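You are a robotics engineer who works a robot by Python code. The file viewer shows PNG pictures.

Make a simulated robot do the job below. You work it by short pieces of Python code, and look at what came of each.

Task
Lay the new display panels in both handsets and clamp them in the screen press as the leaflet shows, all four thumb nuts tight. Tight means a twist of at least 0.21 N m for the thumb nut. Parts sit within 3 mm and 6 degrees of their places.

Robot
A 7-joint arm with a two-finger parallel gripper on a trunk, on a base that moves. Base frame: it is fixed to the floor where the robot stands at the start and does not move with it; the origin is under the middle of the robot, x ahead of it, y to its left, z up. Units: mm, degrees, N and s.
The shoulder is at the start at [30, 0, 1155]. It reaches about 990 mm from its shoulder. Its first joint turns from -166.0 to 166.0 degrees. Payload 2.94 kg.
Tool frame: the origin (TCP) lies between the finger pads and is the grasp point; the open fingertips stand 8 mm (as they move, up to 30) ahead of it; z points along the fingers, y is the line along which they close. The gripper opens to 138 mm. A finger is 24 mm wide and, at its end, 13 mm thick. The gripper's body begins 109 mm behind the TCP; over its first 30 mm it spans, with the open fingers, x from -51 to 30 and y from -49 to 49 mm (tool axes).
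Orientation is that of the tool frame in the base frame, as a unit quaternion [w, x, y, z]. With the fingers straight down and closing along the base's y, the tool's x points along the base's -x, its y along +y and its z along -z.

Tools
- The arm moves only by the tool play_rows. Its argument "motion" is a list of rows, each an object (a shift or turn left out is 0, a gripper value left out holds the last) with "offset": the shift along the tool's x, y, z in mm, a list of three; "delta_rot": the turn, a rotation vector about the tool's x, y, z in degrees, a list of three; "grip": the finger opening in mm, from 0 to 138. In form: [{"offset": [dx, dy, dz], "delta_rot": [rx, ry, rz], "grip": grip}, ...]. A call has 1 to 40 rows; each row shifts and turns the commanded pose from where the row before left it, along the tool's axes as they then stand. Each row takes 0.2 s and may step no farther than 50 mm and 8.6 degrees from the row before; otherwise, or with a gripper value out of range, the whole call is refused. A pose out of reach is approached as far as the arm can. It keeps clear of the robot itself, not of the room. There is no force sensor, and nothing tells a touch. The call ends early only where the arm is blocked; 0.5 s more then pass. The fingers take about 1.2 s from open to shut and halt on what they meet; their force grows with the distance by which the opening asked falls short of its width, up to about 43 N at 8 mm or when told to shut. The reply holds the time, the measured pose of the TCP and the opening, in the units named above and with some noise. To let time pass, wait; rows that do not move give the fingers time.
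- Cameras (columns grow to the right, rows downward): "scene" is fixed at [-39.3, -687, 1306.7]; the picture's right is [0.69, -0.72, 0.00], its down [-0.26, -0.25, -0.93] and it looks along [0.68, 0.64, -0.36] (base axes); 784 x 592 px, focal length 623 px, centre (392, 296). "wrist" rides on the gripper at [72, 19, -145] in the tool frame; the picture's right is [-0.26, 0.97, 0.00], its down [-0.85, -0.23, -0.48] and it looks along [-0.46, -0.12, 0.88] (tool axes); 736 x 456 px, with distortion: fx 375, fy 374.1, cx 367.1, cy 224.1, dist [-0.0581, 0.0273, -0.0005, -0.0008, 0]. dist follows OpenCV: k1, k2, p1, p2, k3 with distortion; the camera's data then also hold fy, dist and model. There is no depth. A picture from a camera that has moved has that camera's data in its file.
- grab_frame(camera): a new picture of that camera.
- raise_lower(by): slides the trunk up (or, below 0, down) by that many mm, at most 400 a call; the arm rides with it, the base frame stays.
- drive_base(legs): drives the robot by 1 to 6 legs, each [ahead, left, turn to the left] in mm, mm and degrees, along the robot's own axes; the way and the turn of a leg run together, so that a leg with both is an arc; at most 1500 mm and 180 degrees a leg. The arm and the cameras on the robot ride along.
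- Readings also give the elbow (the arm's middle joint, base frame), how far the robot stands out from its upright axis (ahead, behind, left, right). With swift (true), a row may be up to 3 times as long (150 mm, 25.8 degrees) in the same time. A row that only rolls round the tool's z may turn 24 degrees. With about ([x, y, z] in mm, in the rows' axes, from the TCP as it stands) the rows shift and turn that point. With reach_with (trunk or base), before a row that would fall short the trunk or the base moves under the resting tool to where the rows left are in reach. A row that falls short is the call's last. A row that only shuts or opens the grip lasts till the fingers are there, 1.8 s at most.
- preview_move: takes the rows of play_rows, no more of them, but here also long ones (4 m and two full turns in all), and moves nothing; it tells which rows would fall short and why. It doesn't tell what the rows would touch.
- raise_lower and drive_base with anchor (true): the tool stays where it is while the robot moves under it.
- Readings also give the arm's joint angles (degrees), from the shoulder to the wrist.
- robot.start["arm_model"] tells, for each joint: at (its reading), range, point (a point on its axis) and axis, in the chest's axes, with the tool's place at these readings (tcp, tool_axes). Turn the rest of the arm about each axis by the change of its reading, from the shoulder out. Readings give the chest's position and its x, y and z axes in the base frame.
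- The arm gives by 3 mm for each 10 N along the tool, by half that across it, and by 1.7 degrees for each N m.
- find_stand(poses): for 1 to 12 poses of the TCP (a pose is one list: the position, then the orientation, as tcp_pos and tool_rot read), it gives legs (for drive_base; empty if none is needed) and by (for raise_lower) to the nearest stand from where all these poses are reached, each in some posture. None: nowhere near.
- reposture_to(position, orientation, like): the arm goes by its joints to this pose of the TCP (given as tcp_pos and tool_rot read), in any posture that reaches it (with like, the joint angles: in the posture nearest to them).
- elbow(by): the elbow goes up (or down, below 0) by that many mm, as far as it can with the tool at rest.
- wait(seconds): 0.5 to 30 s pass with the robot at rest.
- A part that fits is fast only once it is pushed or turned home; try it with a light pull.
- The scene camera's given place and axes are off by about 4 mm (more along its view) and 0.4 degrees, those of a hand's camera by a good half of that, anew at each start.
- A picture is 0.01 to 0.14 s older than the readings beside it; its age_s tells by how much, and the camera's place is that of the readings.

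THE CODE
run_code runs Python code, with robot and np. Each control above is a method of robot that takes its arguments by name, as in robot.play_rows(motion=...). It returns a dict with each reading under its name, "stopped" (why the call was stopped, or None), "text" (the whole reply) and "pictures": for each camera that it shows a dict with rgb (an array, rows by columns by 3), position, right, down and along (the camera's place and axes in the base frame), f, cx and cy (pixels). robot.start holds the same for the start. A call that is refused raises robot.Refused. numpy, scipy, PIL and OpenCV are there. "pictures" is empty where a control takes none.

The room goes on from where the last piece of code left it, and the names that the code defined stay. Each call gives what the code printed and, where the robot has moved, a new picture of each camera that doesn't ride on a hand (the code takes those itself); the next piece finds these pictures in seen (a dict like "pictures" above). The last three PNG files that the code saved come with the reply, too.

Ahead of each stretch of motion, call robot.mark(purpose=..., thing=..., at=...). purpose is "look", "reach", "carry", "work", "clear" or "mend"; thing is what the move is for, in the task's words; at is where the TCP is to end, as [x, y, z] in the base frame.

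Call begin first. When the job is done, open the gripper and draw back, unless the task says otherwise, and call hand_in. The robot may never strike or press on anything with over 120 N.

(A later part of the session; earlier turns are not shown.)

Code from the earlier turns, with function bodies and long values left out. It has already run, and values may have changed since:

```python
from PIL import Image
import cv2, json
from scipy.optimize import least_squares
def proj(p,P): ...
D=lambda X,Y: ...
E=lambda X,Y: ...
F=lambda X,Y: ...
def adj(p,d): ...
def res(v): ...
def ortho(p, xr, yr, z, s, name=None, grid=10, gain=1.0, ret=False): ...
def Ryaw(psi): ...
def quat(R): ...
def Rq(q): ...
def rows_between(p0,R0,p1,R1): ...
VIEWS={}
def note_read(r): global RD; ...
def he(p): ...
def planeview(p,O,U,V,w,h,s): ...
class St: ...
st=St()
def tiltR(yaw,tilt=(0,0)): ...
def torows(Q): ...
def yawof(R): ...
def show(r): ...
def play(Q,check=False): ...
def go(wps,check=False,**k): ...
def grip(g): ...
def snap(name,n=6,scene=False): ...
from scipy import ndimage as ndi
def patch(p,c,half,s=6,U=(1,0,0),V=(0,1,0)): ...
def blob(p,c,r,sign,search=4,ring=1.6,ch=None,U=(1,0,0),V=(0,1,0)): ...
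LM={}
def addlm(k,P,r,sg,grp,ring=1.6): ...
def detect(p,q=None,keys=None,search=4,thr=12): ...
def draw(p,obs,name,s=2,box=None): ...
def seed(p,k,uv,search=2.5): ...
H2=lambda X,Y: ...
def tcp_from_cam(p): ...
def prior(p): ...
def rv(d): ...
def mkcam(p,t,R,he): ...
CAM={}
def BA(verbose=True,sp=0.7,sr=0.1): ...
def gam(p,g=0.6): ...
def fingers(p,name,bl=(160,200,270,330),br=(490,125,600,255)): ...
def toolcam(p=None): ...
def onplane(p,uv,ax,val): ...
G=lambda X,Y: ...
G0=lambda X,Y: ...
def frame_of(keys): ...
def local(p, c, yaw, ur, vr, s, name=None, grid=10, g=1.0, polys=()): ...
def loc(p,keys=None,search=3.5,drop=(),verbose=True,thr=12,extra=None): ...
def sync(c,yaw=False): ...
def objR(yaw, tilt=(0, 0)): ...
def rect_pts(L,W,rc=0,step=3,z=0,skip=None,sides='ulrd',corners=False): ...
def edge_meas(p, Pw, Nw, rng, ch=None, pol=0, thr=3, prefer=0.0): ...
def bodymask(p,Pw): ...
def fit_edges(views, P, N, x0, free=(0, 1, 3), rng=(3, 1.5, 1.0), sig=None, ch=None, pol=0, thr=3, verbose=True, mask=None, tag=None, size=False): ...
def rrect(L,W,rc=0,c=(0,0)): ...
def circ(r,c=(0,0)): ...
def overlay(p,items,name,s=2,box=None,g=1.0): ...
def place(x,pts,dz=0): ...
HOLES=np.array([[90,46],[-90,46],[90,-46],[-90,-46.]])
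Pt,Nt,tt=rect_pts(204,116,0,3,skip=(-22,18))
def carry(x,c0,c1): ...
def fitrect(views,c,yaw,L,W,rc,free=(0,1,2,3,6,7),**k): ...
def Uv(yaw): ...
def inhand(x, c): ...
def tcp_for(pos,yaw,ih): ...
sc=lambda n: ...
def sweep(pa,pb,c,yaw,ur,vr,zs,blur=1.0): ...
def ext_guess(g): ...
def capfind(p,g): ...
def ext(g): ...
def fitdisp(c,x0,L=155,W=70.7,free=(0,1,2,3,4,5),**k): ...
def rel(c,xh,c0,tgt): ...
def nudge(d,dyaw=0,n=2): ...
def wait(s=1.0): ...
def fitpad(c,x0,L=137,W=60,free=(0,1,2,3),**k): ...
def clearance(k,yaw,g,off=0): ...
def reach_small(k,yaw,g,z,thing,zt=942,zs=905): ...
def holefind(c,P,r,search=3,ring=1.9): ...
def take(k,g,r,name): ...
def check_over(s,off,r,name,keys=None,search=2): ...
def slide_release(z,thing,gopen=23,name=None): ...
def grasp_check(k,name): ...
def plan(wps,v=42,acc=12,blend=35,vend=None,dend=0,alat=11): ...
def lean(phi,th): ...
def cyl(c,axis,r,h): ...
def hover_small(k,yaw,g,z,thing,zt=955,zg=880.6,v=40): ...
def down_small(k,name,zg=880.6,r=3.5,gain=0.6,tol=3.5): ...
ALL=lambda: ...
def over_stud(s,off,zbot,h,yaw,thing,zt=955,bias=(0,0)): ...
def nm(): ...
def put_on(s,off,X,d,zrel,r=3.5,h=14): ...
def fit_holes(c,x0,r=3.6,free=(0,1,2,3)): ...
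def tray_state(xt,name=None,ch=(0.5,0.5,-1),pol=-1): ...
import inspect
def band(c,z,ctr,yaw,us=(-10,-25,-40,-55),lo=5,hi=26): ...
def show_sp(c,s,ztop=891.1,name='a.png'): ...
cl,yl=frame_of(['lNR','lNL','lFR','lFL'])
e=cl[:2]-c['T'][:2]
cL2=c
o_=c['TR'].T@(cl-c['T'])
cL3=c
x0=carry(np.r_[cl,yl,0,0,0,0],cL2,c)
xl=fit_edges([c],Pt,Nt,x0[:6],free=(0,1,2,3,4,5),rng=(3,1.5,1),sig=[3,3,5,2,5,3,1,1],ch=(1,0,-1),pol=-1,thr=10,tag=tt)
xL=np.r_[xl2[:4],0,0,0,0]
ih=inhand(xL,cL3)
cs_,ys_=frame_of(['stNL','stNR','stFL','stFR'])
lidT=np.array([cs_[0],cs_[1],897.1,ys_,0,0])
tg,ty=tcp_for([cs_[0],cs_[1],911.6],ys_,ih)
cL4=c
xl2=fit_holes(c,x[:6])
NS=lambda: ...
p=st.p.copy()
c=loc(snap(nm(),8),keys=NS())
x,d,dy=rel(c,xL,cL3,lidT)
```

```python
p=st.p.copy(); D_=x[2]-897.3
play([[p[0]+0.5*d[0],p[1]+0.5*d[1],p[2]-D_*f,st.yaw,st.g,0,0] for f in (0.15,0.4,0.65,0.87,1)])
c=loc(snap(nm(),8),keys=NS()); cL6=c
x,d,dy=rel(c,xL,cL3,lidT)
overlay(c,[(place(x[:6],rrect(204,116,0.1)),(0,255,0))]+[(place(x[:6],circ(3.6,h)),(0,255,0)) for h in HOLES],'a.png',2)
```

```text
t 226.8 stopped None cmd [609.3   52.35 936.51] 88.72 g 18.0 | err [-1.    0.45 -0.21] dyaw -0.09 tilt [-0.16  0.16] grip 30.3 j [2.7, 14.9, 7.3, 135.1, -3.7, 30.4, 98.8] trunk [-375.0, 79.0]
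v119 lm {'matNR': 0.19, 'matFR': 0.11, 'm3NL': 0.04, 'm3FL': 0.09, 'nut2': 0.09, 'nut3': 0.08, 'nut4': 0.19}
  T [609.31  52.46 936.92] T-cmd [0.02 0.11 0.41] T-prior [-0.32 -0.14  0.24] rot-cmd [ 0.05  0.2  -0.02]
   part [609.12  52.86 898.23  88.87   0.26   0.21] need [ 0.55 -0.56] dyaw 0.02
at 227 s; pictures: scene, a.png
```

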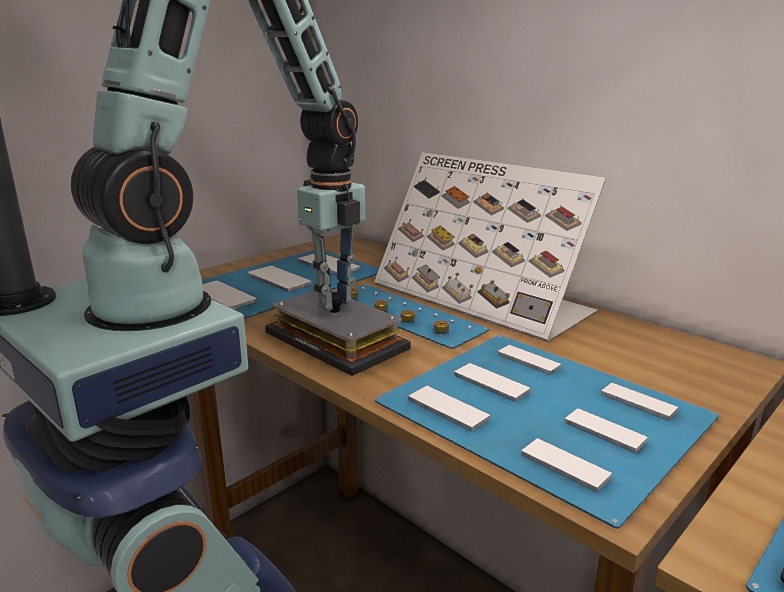

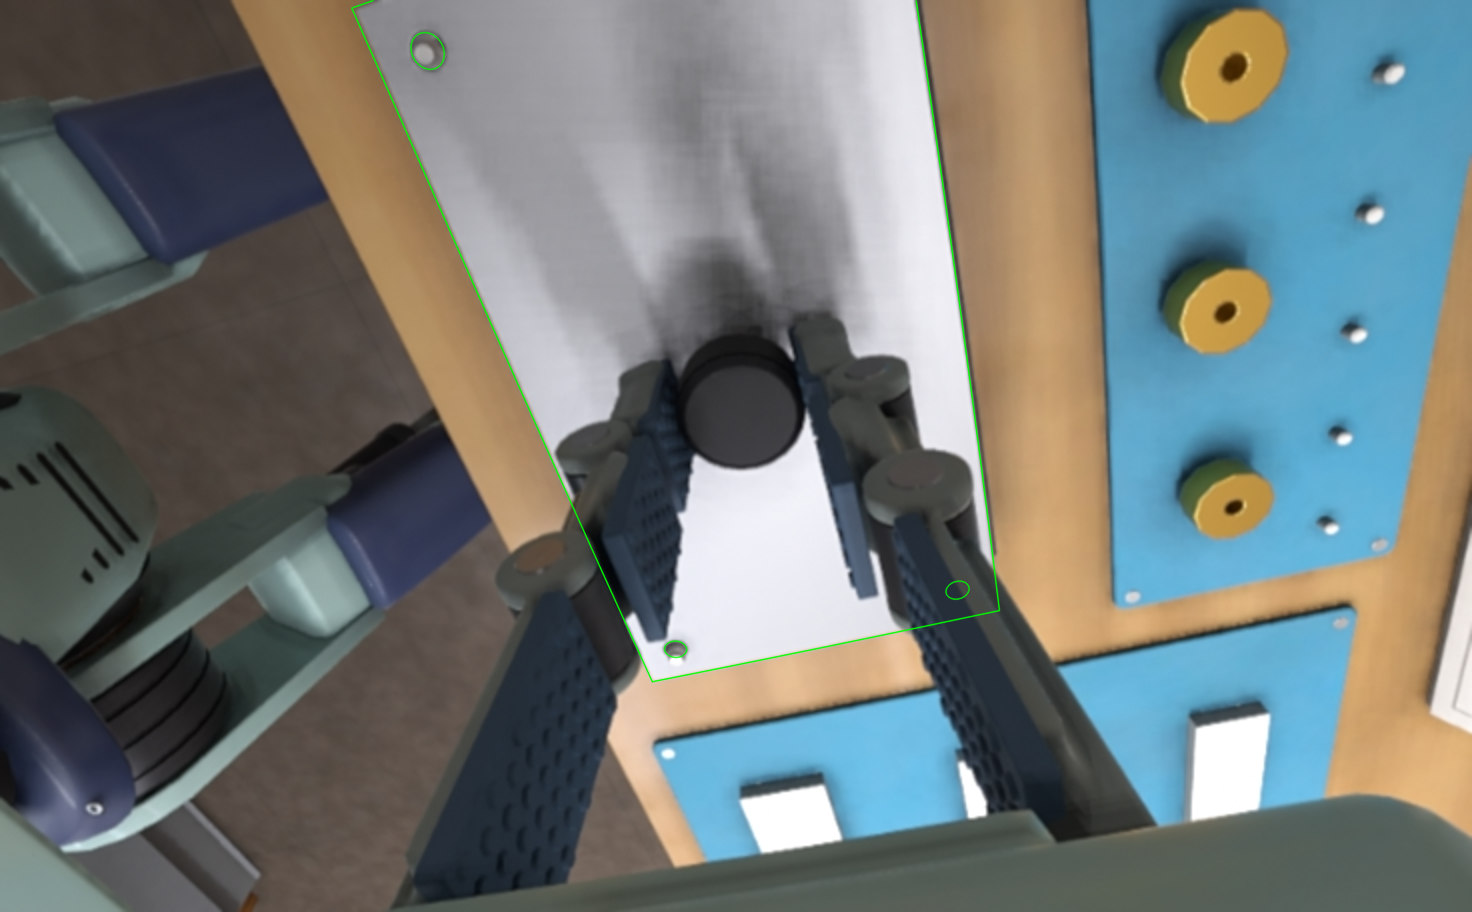

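```python
nudge([0.2,-0.2,-1.2],0,1)
robot.mark(purpose='clear',thing='lid',at=list(st.p))
p=st.p.copy()
play([[*p,st.yaw,g,0,0] for g in (27,33,39)])
c=loc(snap(nm(),8,True),keys=NS()); cL7=c
xlid=fit_edges([c],Pt,Nt,lidT,free=(0,1,2,3,4,5),rng=(3,1.5,1),sig=[3,3,5,2,5,3,1,1],ch=(-0.5,0,1),pol=-1,thr=10,tag=tt)
overlay(c,[(place(xlid[:6],rrect(204,116,0.1)),(0,255,0))]+[(place(xlid[:6],circ(3.6,h)),(0,255,0)) for h in HOLES],'a.png',2)
S_=sc(c['name'])
overlay(S_,[],'b.png',8,box=(255,280,425,385),g=0.7)
```

```text
t 227.2 stopped None cmd [609.5   52.15 935.31] 88.72 g 18.0 | err [ 0.    0.85 -0.71] dyaw -0.01 tilt [-0.08 -0.08] grip 30.3 j [2.6, 15.1, 7.3, 135.1, -3.8, 30.1, 98.9] trunk [-375.0, 79.0]
t 228.1 stopped None cmd [609.5   52.15 935.31] 88.72 g 39.0 | err [-0.4   0.75 -0.31] dyaw -0.01 tilt [0.08 0.08] grip 38.8 j [2.6, 15.1, 7.3, 135.2, -3.8, 29.7, 98.9] trunk [-375.0, 79.0]
v120 lm {'matNR': 0.14, 'matFR': 0.13, 'm3NL': 0.06, 'm3FL': 0.11, 'nut2': 0.05, 'nut3': 0.1, 'nut4': 0.18}
  T [610.14  52.58 935.47] T-cmd [0.64 0.42 0.16] T-prior [0.8  0.29 0.13] rot-cmd [ 0.07 -0.07  0.  ]
fit [609.75  52.52 896.32  88.88   0.03   0.     0.     0.  ] inl 106/107 med|r| 0.05 d:48/48 l:34/34 r:24/25
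at 228 s; pictures: scene, a.png, b.png
```

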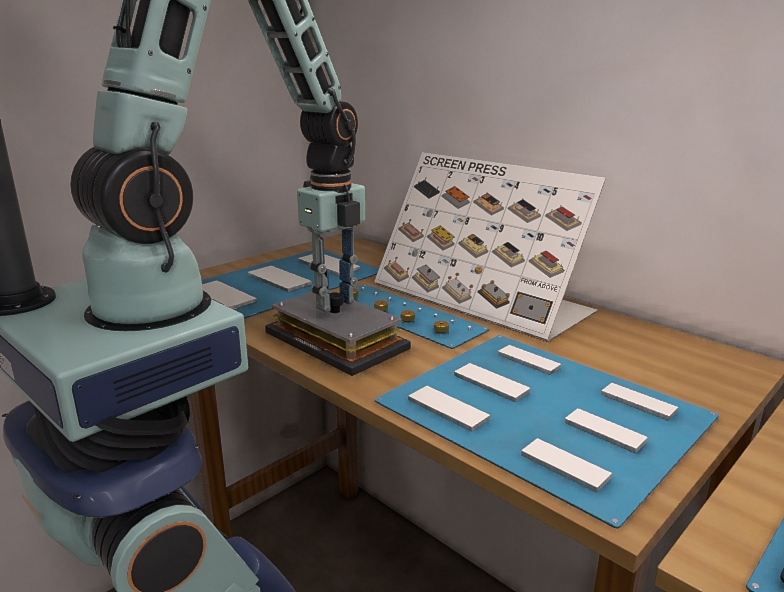

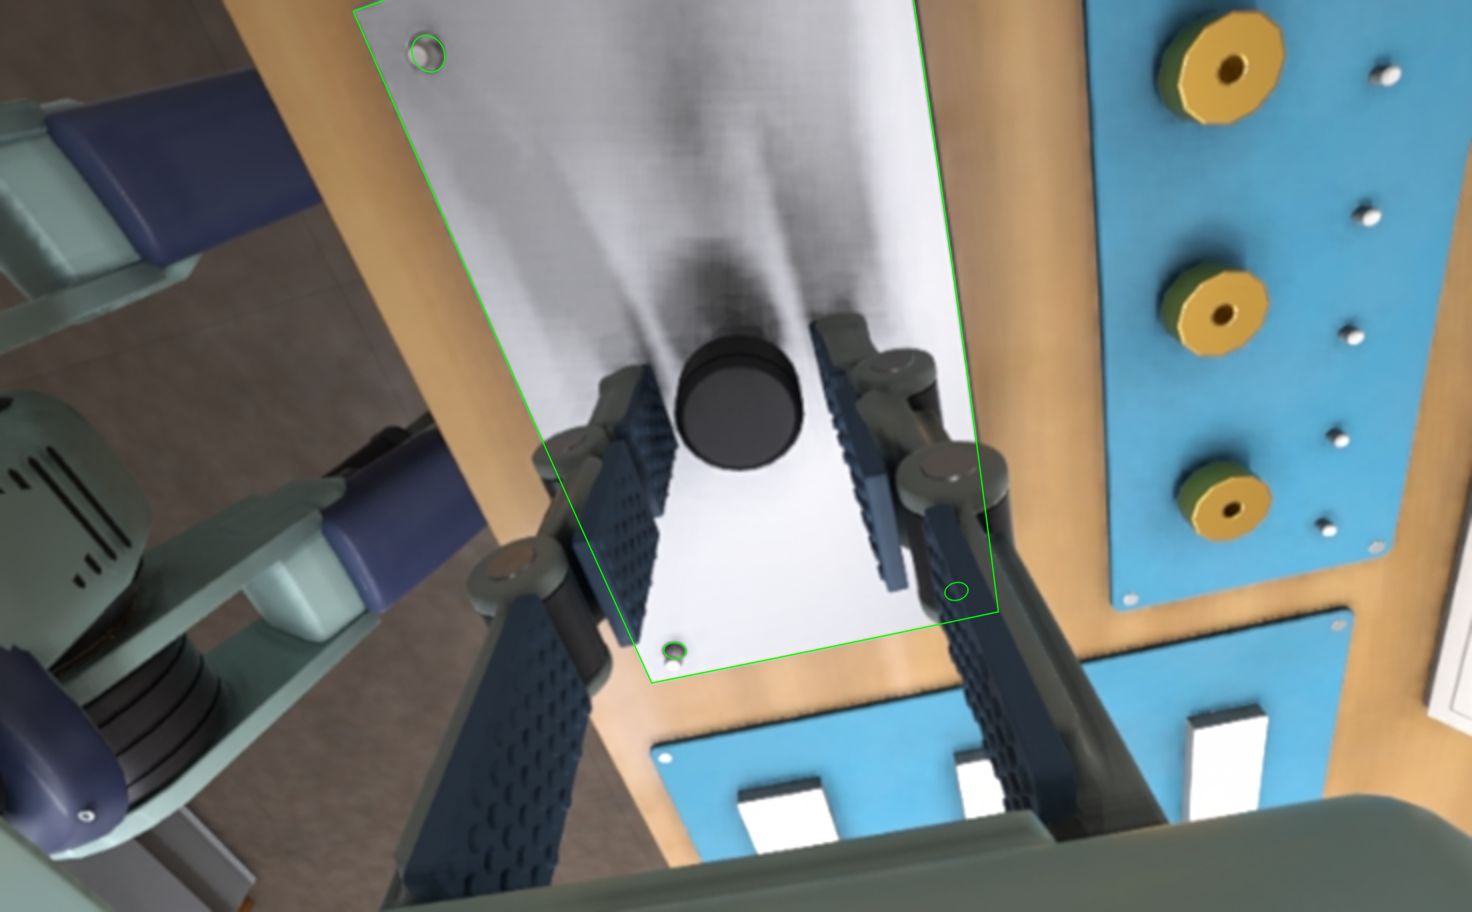

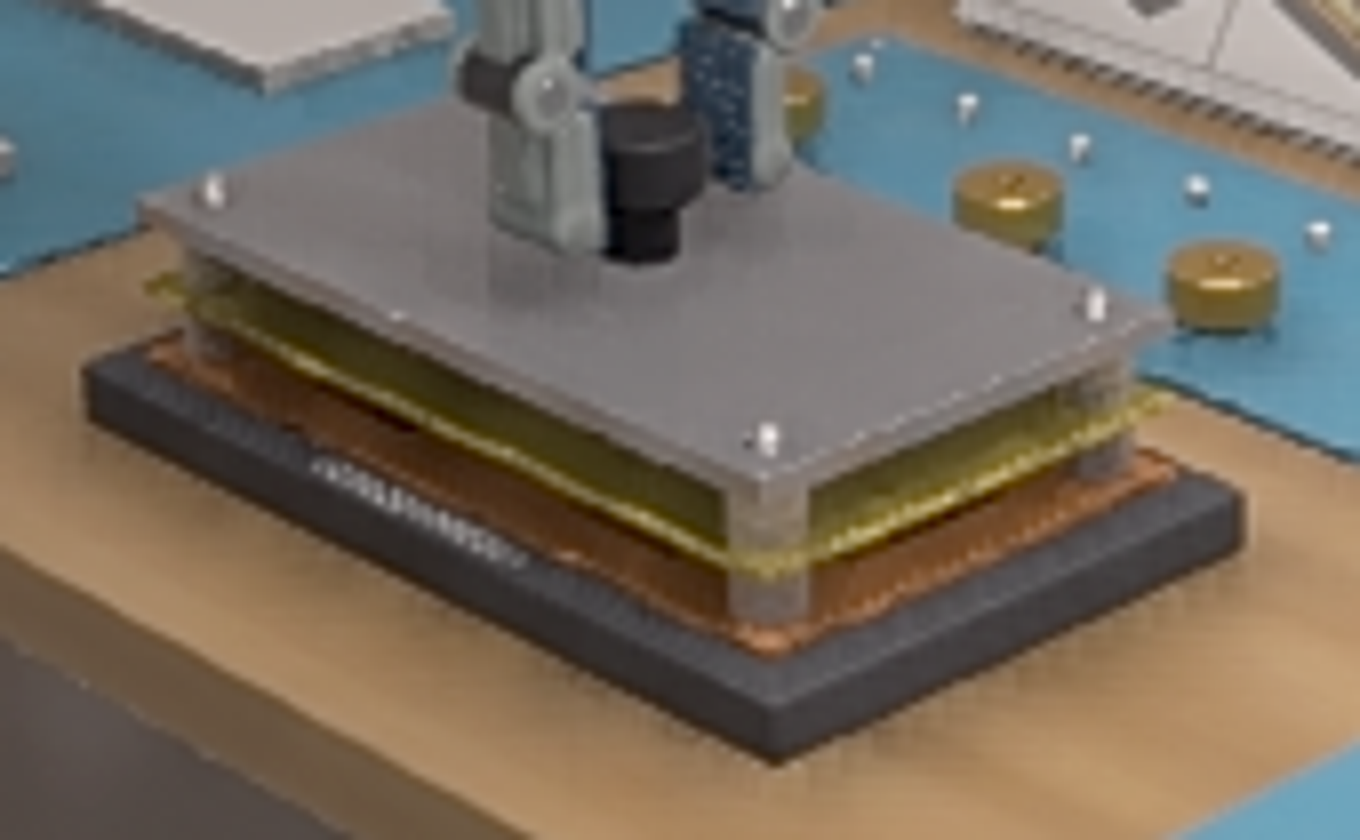

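```python
it=[]
for k in ('nut2','nut3','nut4'):
    P=LM[k]['P']
    it+=[(place([P[0],P[1],z,0],circ(r)),col) for z,r,col in((862.3,14,(0,255,0)),(850.3,14,(255,0,0)),(845.8,14,(0,255,255)))]
a1=overlay(S_,it,None,16,box=(392,303,457,343),g=0.7); a2=overlay(S_,[],None,16,box=(392,303,457,343),g=0.7)
Image.fromarray(np.vstack([a1,a2])).save('a.png')
a1=overlay(CAM['v110'],it,None,6,box=(520,320,700,420),g=0.7); a2=overlay(CAM['v110'],[],None,6,box=(520,320,700,420),g=0.7)
Image.fromarray(np.vstack([a1,a2])).save('b.png')
Image.fromarray(np.rot90(np.array(Image.fromarray(CAM['v89']['rgb']).crop((400,0,736,420)).resize((336*3,420*3),Image.BICUBIC)))).save('c.png')
print(RD['text'])
```

```text
t: 228.1
tcp_pos: [609.1, 52.9, 935.0]
tool_rot: [0.0, 0.715, 0.699, 0.001]
grip_width: 38.8
joint angles: [2.6, 15.1, 7.3, 135.2, -3.8, 29.7, 98.9]
elbow: [407.0, 27.9, 1495.4]
joints allow a turn about the tool's z of: [140.0, -330.0]
trunk travel left (down, up): [-375.0, 79.0]
robot x, y, heading: [250.9, 30.9, -0.2]
stands out: [407.0, 283.0, 283.0, 283.0]
chest position: [248.9, 29.0, 1154.8]
chest axes: [[1.0, -0.0014, 0.0], [0.0014, 1.0, 0.0], [0.0, 0.0, 1.0]]
at 228 s; pictures: a.png, b.png, c.png
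```

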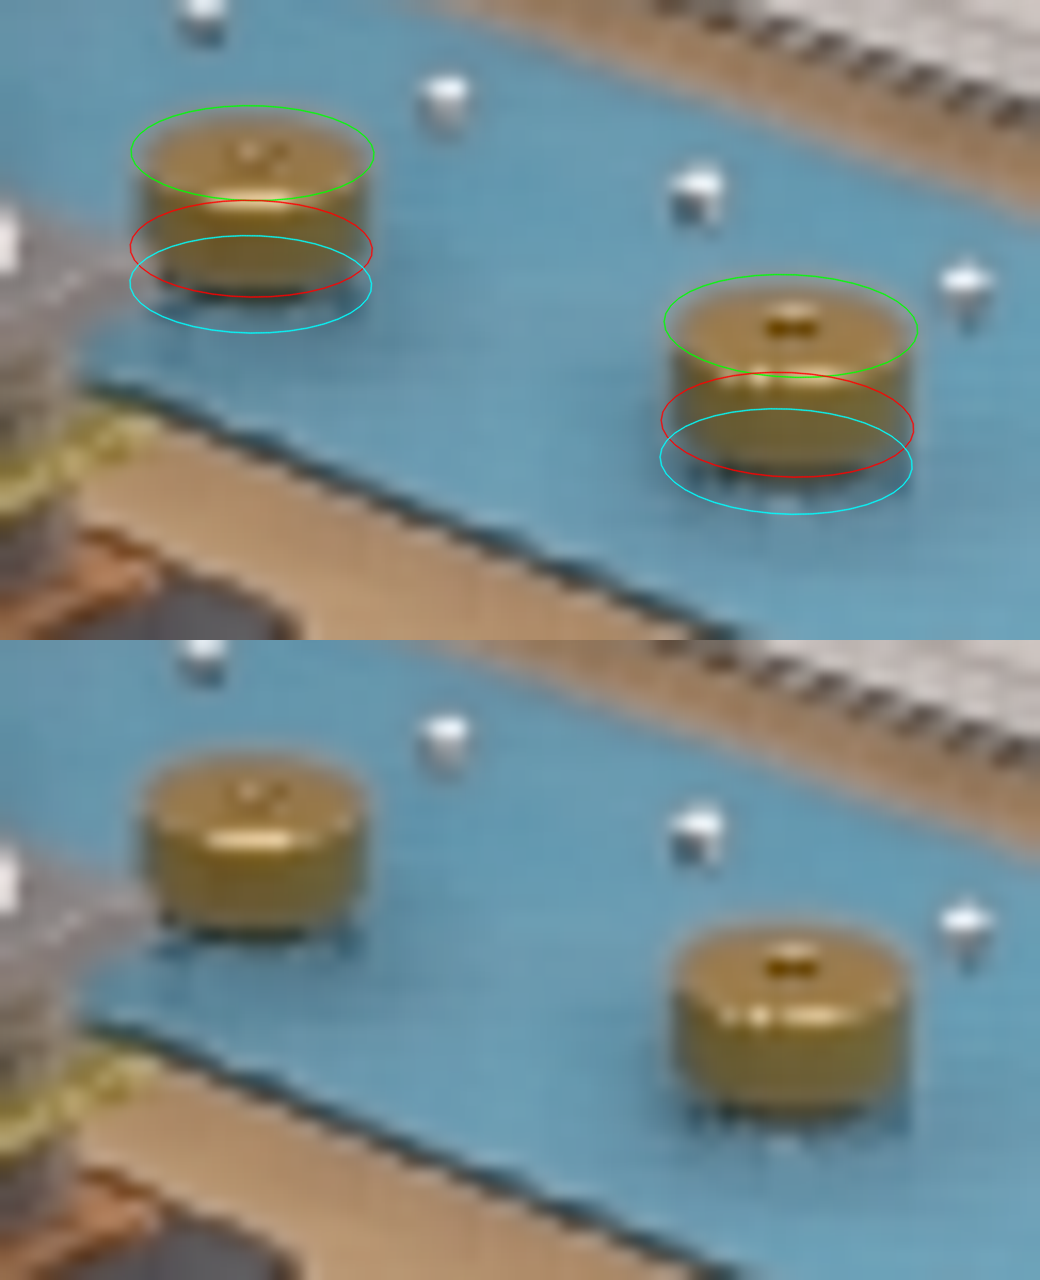

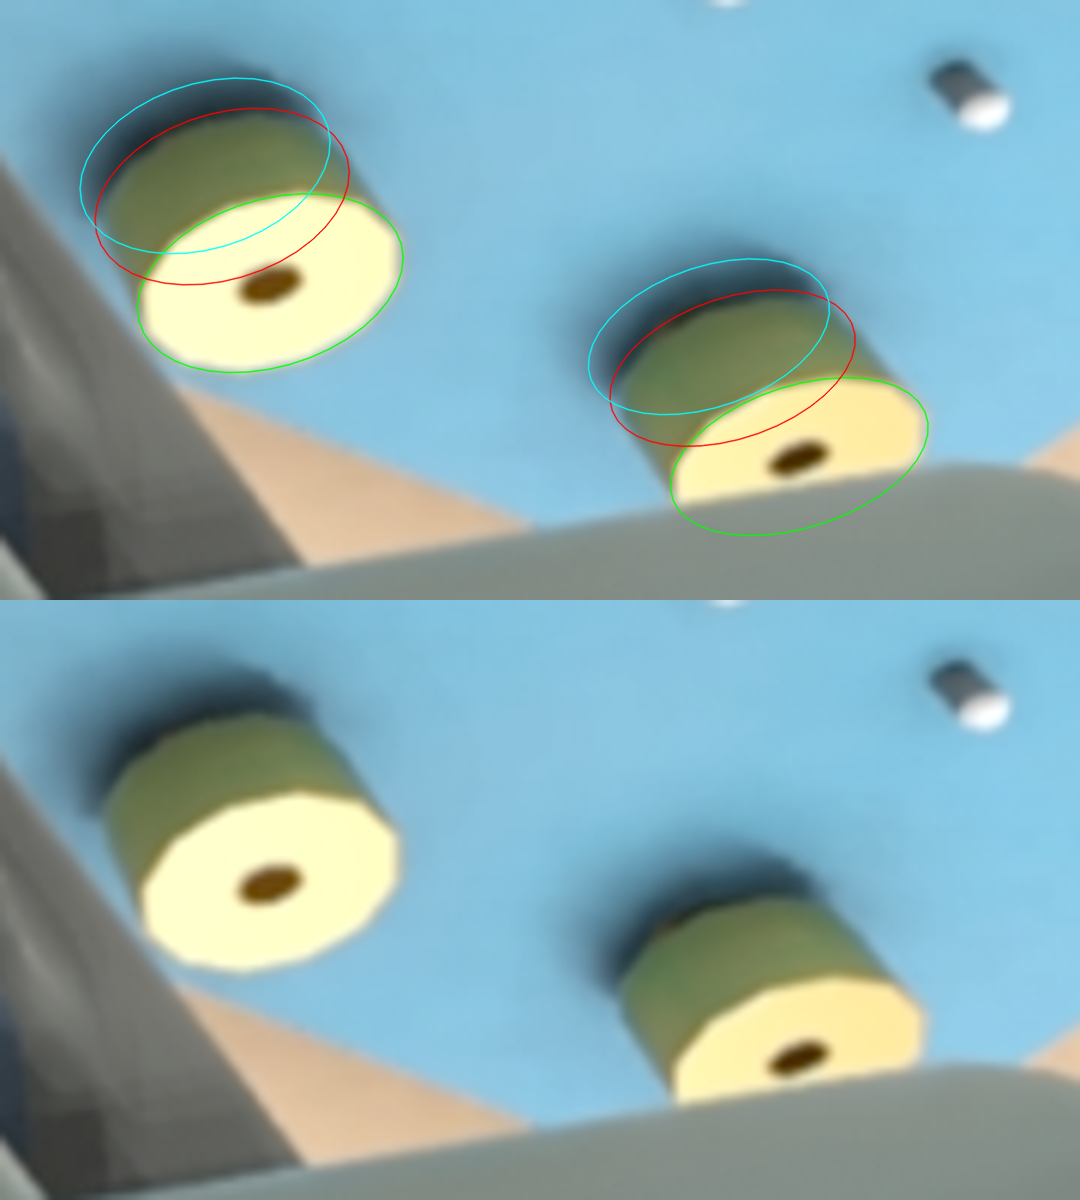

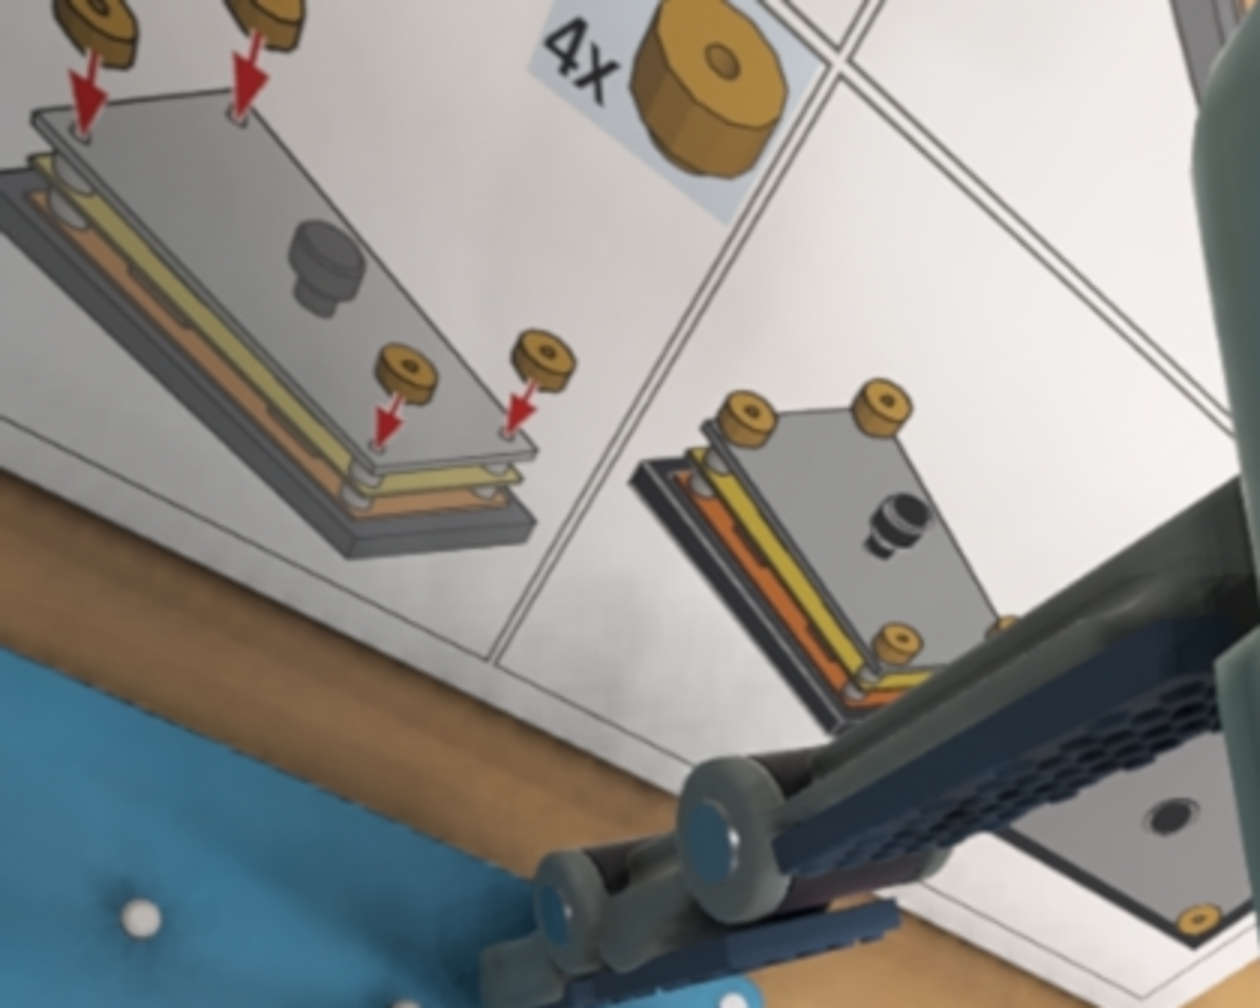

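```python
def poly(R=14,n=12,ph=0): a=np.radians(ph+15+30*np.arange(n)); return np.c_[R*np.cos(a),R*np.sin(a)]
def nut_pts(af=13.5):
    P=[];N=[];T=[]
    for i in range(12):
        a=np.radians(30*i); n=np.array([np.cos(a),np.sin(a),0]); t=np.array([-n[1],n[0],0])
        for s_ in (-2.4,-1.2,0,1.2,2.4): P.append(af*n+s_*t); N.append(n); T.append('%x'%i)
    return np.array(P),np.array(N),np.array(T)
def nutphase(c,P,R=(11.5,15.5),ch=(1,0,0),show_=False):
    # radius of the top face's outline against angle -> 12th harmonic
    I=c['rgb'].astype(np.float32)@np.array(ch,np.float32); an=np.radians(np.arange(0,360,2.5)); rs=np.arange(R[0],R[1],0.1)
    X=np.array(P)+np.stack([np.outer(np.cos(an),rs),np.outer(np.sin(an),rs),np.zeros((len(an),len(rs)))],-1)
    q=proj(c,X.reshape(-1,3)).reshape(len(an),len(rs),2).astype(np.float32); v=cv2.remap(I,q[...,0],q[...,1],cv2.INTER_CUBIC)
    g=-ndi.gaussian_filter1d(v,3,axis=1,order=1); r=rs[g.argmax(1)]; w=g.max(1)>0.35*np.median(g.max(1))
    A=np.c_[np.ones(len(an)),np.cos(an),np.sin(an),np.cos(2*an),np.sin(2*an),np.cos(12*an),np.sin(12*an)]
    o_=least_squares(lambda x:(A@x-r)[w],np.r_[13.6,np.zeros(6)],loss='cauchy',f_scale=0.2); x=o_.x
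    return (np.degrees(np.arctan2(x[6],x[5]))/12+15)%30,np.hypot(x[5],x[6]),x[:3]
for k,vs in (('nut1',('v102','v103','v95')),('nut2',('v87','v120','v95','v83')),('nut3',('v87','v120','v83')),('nut4',('v88','v89','v87'))):
    print(k,[tuple(np.round(np.r_[nutphase(CAM[v],LM[k]['P'])[:2],nutphase(CAM[v],LM[k]['P'])[2]],2).tolist()) for v in vs])
```

```text
nut1 [(8.95, 0.16, 13.26, 0.55, 0.08), (8.57, 0.17, 13.23, 0.64, 0.06), (9.33, 0.18, 13.48, 0.37, -0.13)]
nut2 [(13.89, 0.18, 13.44, -0.18, 0.17), (13.6, 0.17, 13.43, -0.18, 0.19), (13.78, 0.17, 13.27, 0.46, 0.1), (13.47, 0.17, 13.45, -0.17, 0.15)]
nut3 [(13.62, 0.19, 13.64, -0.01, 0.04), (13.03, 0.17, 13.51, -0.14, 0.11), (12.88, 0.16, 13.62, -0.04, 0.02)]
nut4 [(16.13, 0.18, 13.24, 0.16, 0.13), (16.26, 0.18, 13.23, 0.22, 0.14), (15.13, 0.18, 13.89, 0.07, 0.11)]
at 228 s; pictures: none, as the robot has not moved
```

```python
PH={'nut1':9.0,'nut2':13.7,'nut3':13.2,'nut4':16.1}
exec(inspect.getsource(plan).replace('def plan(wps,','def plan(wps,yr=8.2,').replace('46/8.2','46/yr'))
def go2(wps,yr=17,**k):
    try: return play(plan(wps,yr=yr,**k),True)
    except robot.Refused as e:
        print('refused:',e); return play(plan(wps,**k),True)
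def hover_nut(k,yaw,zt=965,z=900,g=37):
    P=LM[k]['P']; p=st.p.copy()
    robot.mark(purpose='reach',thing='thumb nut',at=[P[0],P[1],879.9])
    go2([dict(p=[p[0],p[1],zt],b=10),dict(p=[P[0],P[1],zt-10],yaw=yaw,g=g,b=30),dict(p=[P[0],P[1],z])],v=40,acc=11,vend=8,dend=3)
k='nut4'
hover_nut(k,226.1,zt=970)
c=loc(snap(nm(),8),keys=NS()); cN1=c
P=LM[k]['P']; print(nutphase(c,P))
overlay(c,[(place([*P,0],poly(ph=PH[k])),(0,255,0))],'a.png',2)
print(RD['text'])
```

```text
refused: row 6 steps farther than a row can; nothing moved
t 234.1 stopped None cmd [758.07 -61.12 900.  ] 226.1 g 37.0 | err [0.03 2.12 0.6 ] dyaw -0.09 tilt [0. 0.] grip 37.3 j [32.1, 39.8, 28.0, 104.9, -26.6, 42.1, -35.6] trunk [-375.0, 79.0]
v121 lm {'matNL': 0.43, 'matNR': 0.31, 'matFR': 0.19, 'matFL': 0.22, 'm3FL': 0.13, 'nut1': 0.65, 'nut2': 0.17, 'nut4': 0.58}
  T [757.84 -60.2  901.39] T-cmd [-0.22  0.93  1.39] T-prior [-0.09 -0.64  0.86] rot-cmd [-0.11  0.08 -0.13]
(np.float64(15.573047250251427), np.float64(0.19179538236796229), array([13.5 , -0.03,  0.06]))
t: 234.1
tcp_pos: [758.1, -59.0, 900.6]
tool_rot: [0.0, -0.391, 0.921, 0.0]
grip_width: 37.3
joint angles: [32.1, 39.8, 28.0, 104.9, -26.6, 42.1, -35.6]
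elbow: [503.4, -91.7, 1412.6]
joints allow a turn about the tool's z of: [280.0, -160.0]
trunk travel left (down, up): [-375.0, 79.0]
robot x, y, heading: [250.9, 30.9, -0.2]
stands out: [563.0, 283.0, 283.0, 283.0]
chest position: [248.8, 29.0, 1155.2]
chest axes: [[1.0, -0.0014, 0.0], [0.0014, 1.0, 0.0], [0.0, 0.0, 1.0]]
at 234 s; pictures: scene, a.png
```

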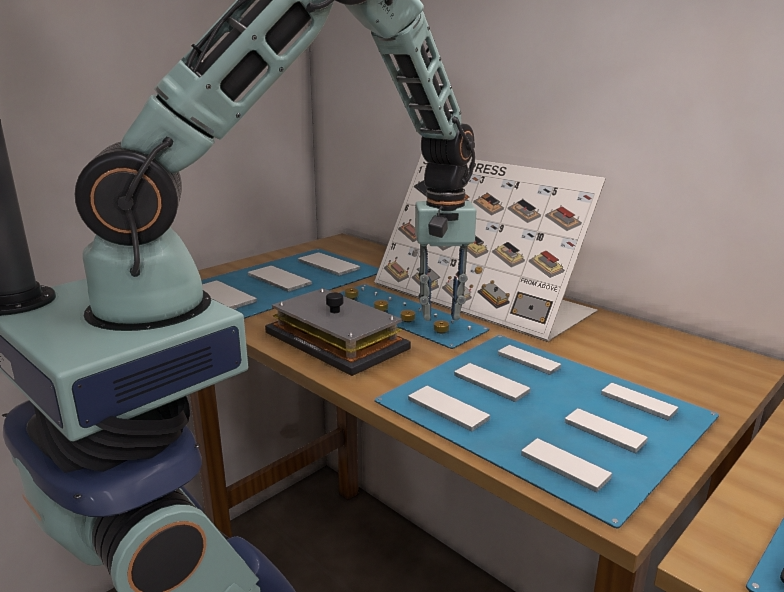

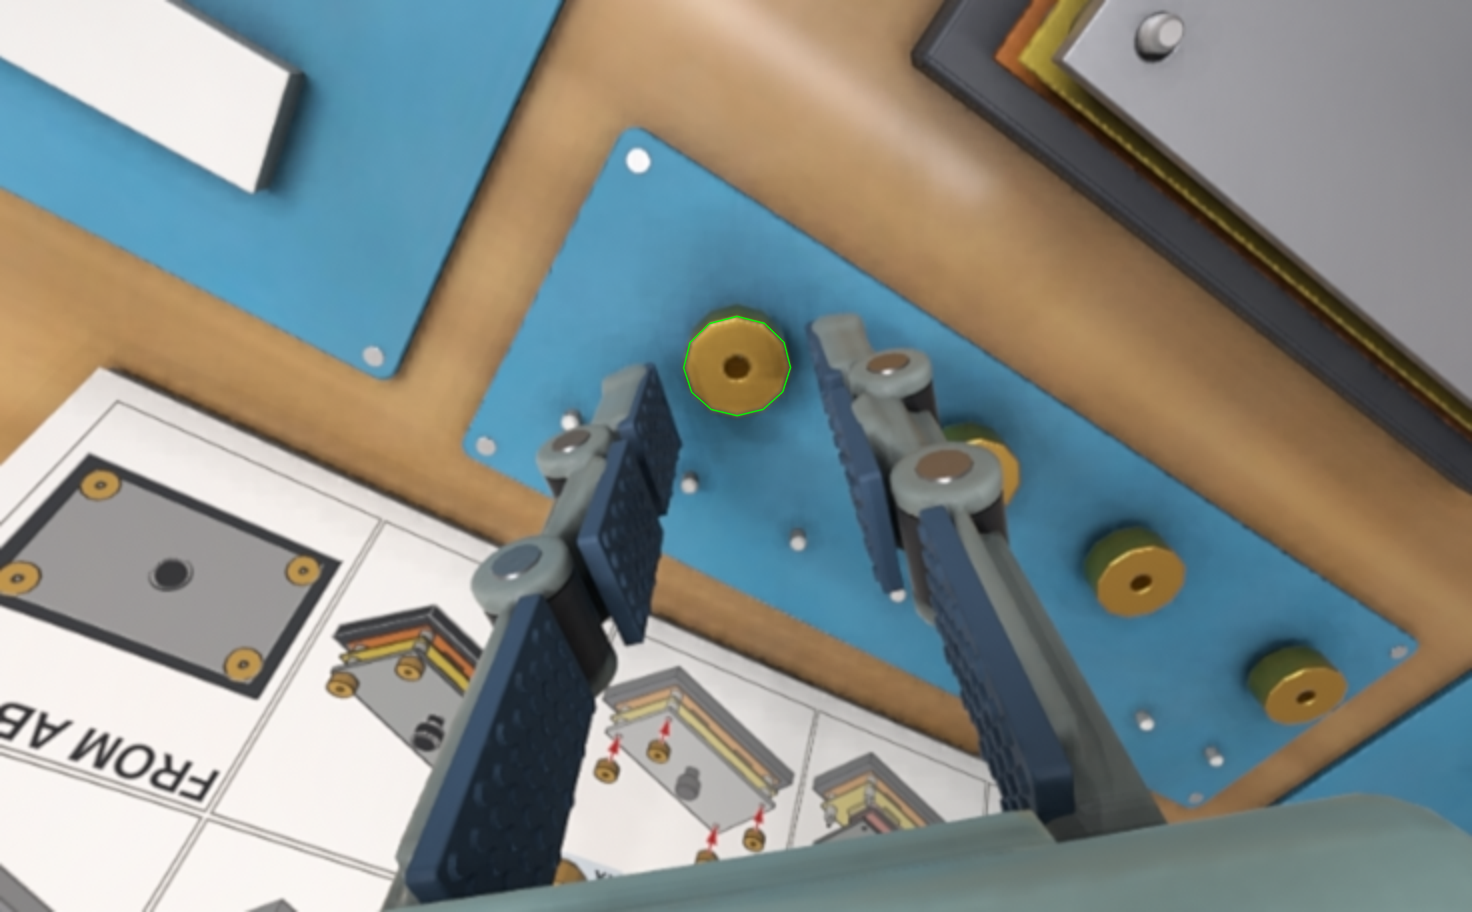

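```python
def nutfind(c,P0,search=2.5):
    # centre of the top face from its outline and its bore
    X=holefind(c,P0,3.0,search,1.8)
    if X is None: X=np.array(P0,float)
    ph,a,x=nutphase(c,X); X2=X+np.r_[x[1:3],0]
    return X,X2,ph,a,x[0]
def take_nut(k,c,zg=879.8,g=20):
    P=LM[k]['P']; X,X2,ph,a,r=nutfind(c,P); print('seen',X-P,X2-P,ph); assert np.hypot(*(X2-P)[:2])<1.5
    e=X2[:2]-c['T'][:2]; assert np.hypot(*e)<3
    go([dict(p=[st.p[0]+0.6*e[0],st.p[1]+0.6*e[1],zg],g=34)],v=8,acc=6)
    c=loc(snap(nm(),6),keys=NS()); o_=c['TR'].T@(X2-c['T']); print('before grip',o_); assert abs(o_[0])<2 and abs(o_[1])<2 and 16<o_[2]<19.5
    grip(g); LM[k]['gone']=True
    c=loc(snap(nm(),8),keys=NS()); X,X2,ph,a,r=nutfind(c,P)
    o1=c['TR'].T@(X-c['T']); o2=c['TR'].T@(X2-c['T']); print('in tool: bore',o1,'outline',o2,'phase',ph,(ph-yawof(c['TR'])+15)%30-15,'r',r)
    return c,o1,o2
c,o1,o2=take_nut(k,cN1); cN2=c
overlay(c,[(place([*(c['T']+c['TR']@o2),0],poly(ph=st.yaw)),(0,255,0))],'a.png',5,box=(270,110,470,280))
```

```text
seen [ 0.03 -0.18  0.  ] [-0.03  0.07  0.  ] 15.604971050760438
t 235.2 stopped None cmd [758.18 -61.63 879.8 ] 226.1 g 34.0 | err [-0.38  1.03  0.7 ] dyaw -0.09 tilt [-0.15  0.06] grip 33.9 j [31.2, 42.0, 26.6, 104.8, -27.8, 39.9, -34.8] trunk [-375.0, 79.0]
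v122 lm {'matNL': 0.75, 'matNR': 0.15, 'matFR': 0.34, 'm3FL': 0.15, 'nut1': 0.57, 'nut2': 0.27, 'nut3': 0.81, 'nut4': 0.93}
  T [758.2  -61.57 881.04] T-cmd [0.02 0.07 1.24] T-prior [-0.12 -0.48  0.63] rot-cmd [-0.06  0.12 -0.11]
before grip [-0.3   0.46 18.71]
t 236.0 stopped None cmd [758.18 -61.63 879.8 ] 226.1 g 20.0 | err [-0.38  0.93  0.7 ] dyaw -0.09 tilt [0. 0.] grip 27.0 j [31.2, 42.0, 26.6, 104.9, -27.8, 39.8, -34.8] trunk [-375.0, 79.0]
v123 lm {'matNL': 0.81, 'matNR': 0.24, 'matFR': 0.42, 'm3FL': 0.12, 'nut1': 0.32, 'nut2': 0.06, 'nut3': 0.33}
  T [757.96 -61.63 881.19] T-cmd [-0.22  0.    1.39] T-prior [-0.34 -0.5   0.78] rot-cmd [-0.08  0.05 -0.11]
in tool: bore [-0.39 -0.13 18.86] outline [-0.65  0.08 18.86] phase 16.132853311593948 0.14458958389215582 r 13.576682179884294
at 236 s; pictures: scene, a.png
```

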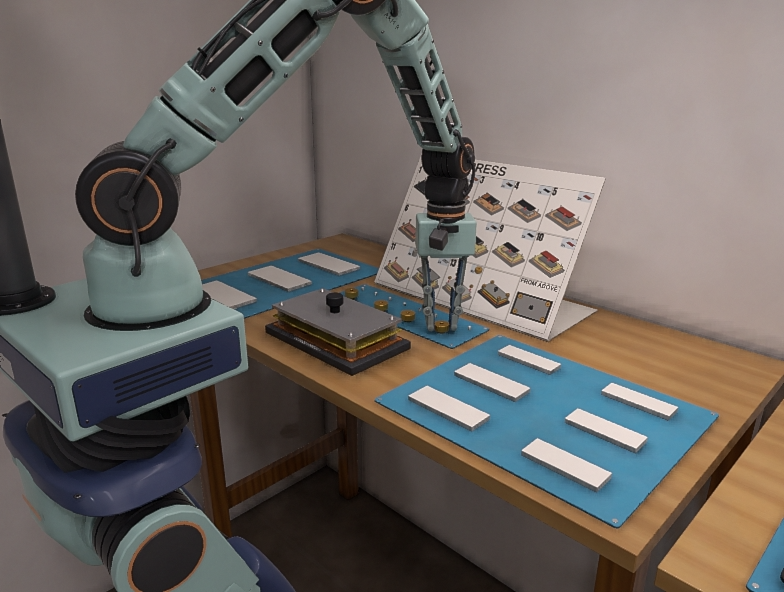

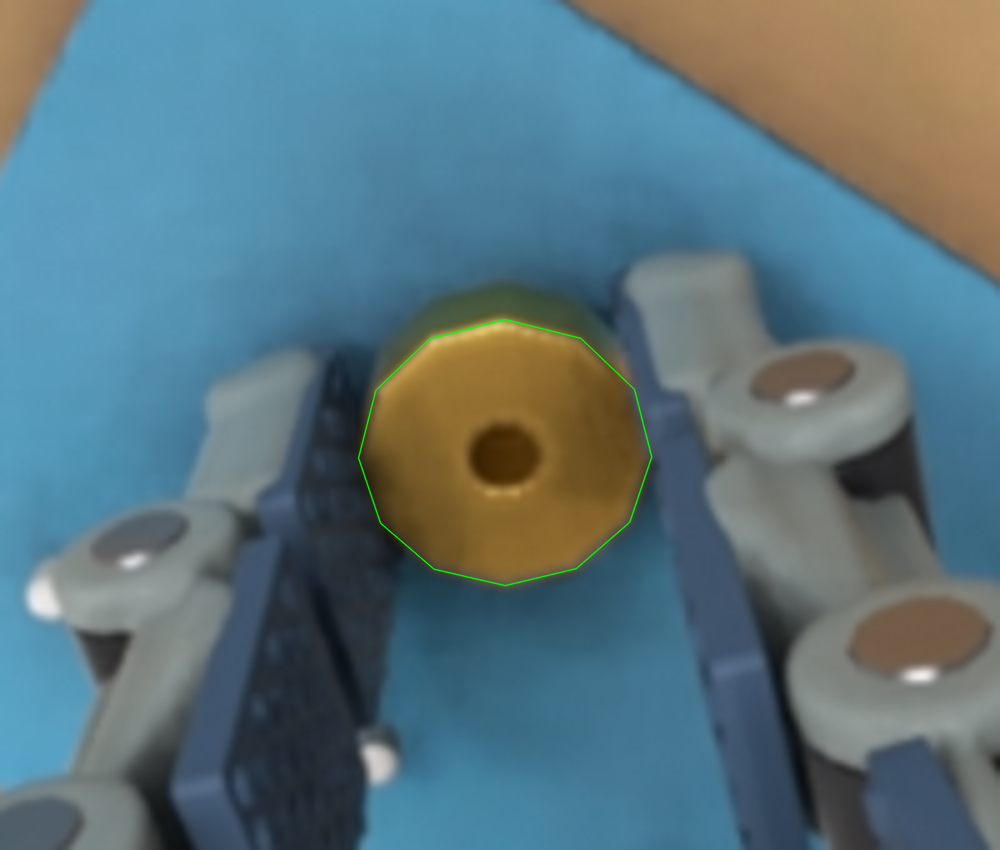

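```python
def nut_over(s,off,yaw,zbot=904.6,zt=953):
    P=LM['st'+s]['P']; tg=np.array([P[0],P[1],zbot+16.3])-Ryaw(yaw)@off; p=st.p.copy(); y0=st.yaw
    robot.mark(purpose='carry',thing='thumb nut',at=[tg[0],tg[1],tg[2]-3])
    D_=np.hypot(*(tg-p)[:2]); f=(zt-p[2]-12)/(zt-p[2]-12+D_)
    go([dict(p=[p[0],p[1],p[2]+12],b=6),dict(p=[p[0],p[1],zt],yaw=y0+f*(yaw-y0),b=25),dict(p=[tg[0],tg[1],zt],yaw=yaw,b=10),dict(p=tg)],check=True,v=45,acc=12,vend=4,dend=4)
offN=(o1+o2)/2
s='FR'
nut_over(s,offN,340)
c=loc(snap(nm(),8,True),keys=NS()); cN3=c
X0=c['T']+c['TR']@offN
it=[(place([*X0,0],poly(ph=st.yaw)),(0,255,0)),(place(xlid[:6],rrect(204,116,0.1)),(0,255,0))]+[(place([*LM['st'+q]['P'],0],circ(2.2)),(255,0,0)) for q in('NL','NR','FL','FR')]
overlay(c,it,'a.png',2)
print(RD['text'])
```

```text
t 240.6 stopped None cmd [654.4  -38.82 939.76] 340.0 g 20.0 | err [-1.2  -0.18 -0.16] dyaw -0.28 tilt [ 0. -0.] grip 27.0 j [60.8, 34.1, 60.2, 125.8, -43.6, 44.7, -131.2] trunk [-375.0, 79.0]
v124 lm {'matNL': 0.2, 'm3NL': 0.05, 'nut1': 0.35, 'nut2': 0.02, 'nut3': 0.11}
  T [654.02 -38.31 940.87] T-cmd [-0.38  0.51  1.1 ] T-prior [0.41 0.35 0.53] rot-cmd [ 0.21 -0.07 -0.26]
t: 240.6
tcp_pos: [653.2, -39.0, 939.6]
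tool_rot: [0.0, 0.984, -0.176, 0.0]
grip_width: 27.0
joint angles: [60.8, 34.1, 60.2, 125.8, -43.6, 44.7, -131.2]
elbow: [416.5, -147.4, 1444.2]
joints allow a turn about the tool's z of: [360.0, -60.0]
trunk travel left (down, up): [-375.0, 79.0]
robot x, y, heading: [250.9, 30.9, -0.2]
stands out: [489.0, 283.0, 283.0, 283.0]
chest position: [248.8, 29.0, 1155.0]
chest axes: [[1.0, -0.0014, 0.0], [0.0014, 1.0, 0.0], [0.0, 0.0, 1.0]]
at 241 s; pictures: scene, a.png
```

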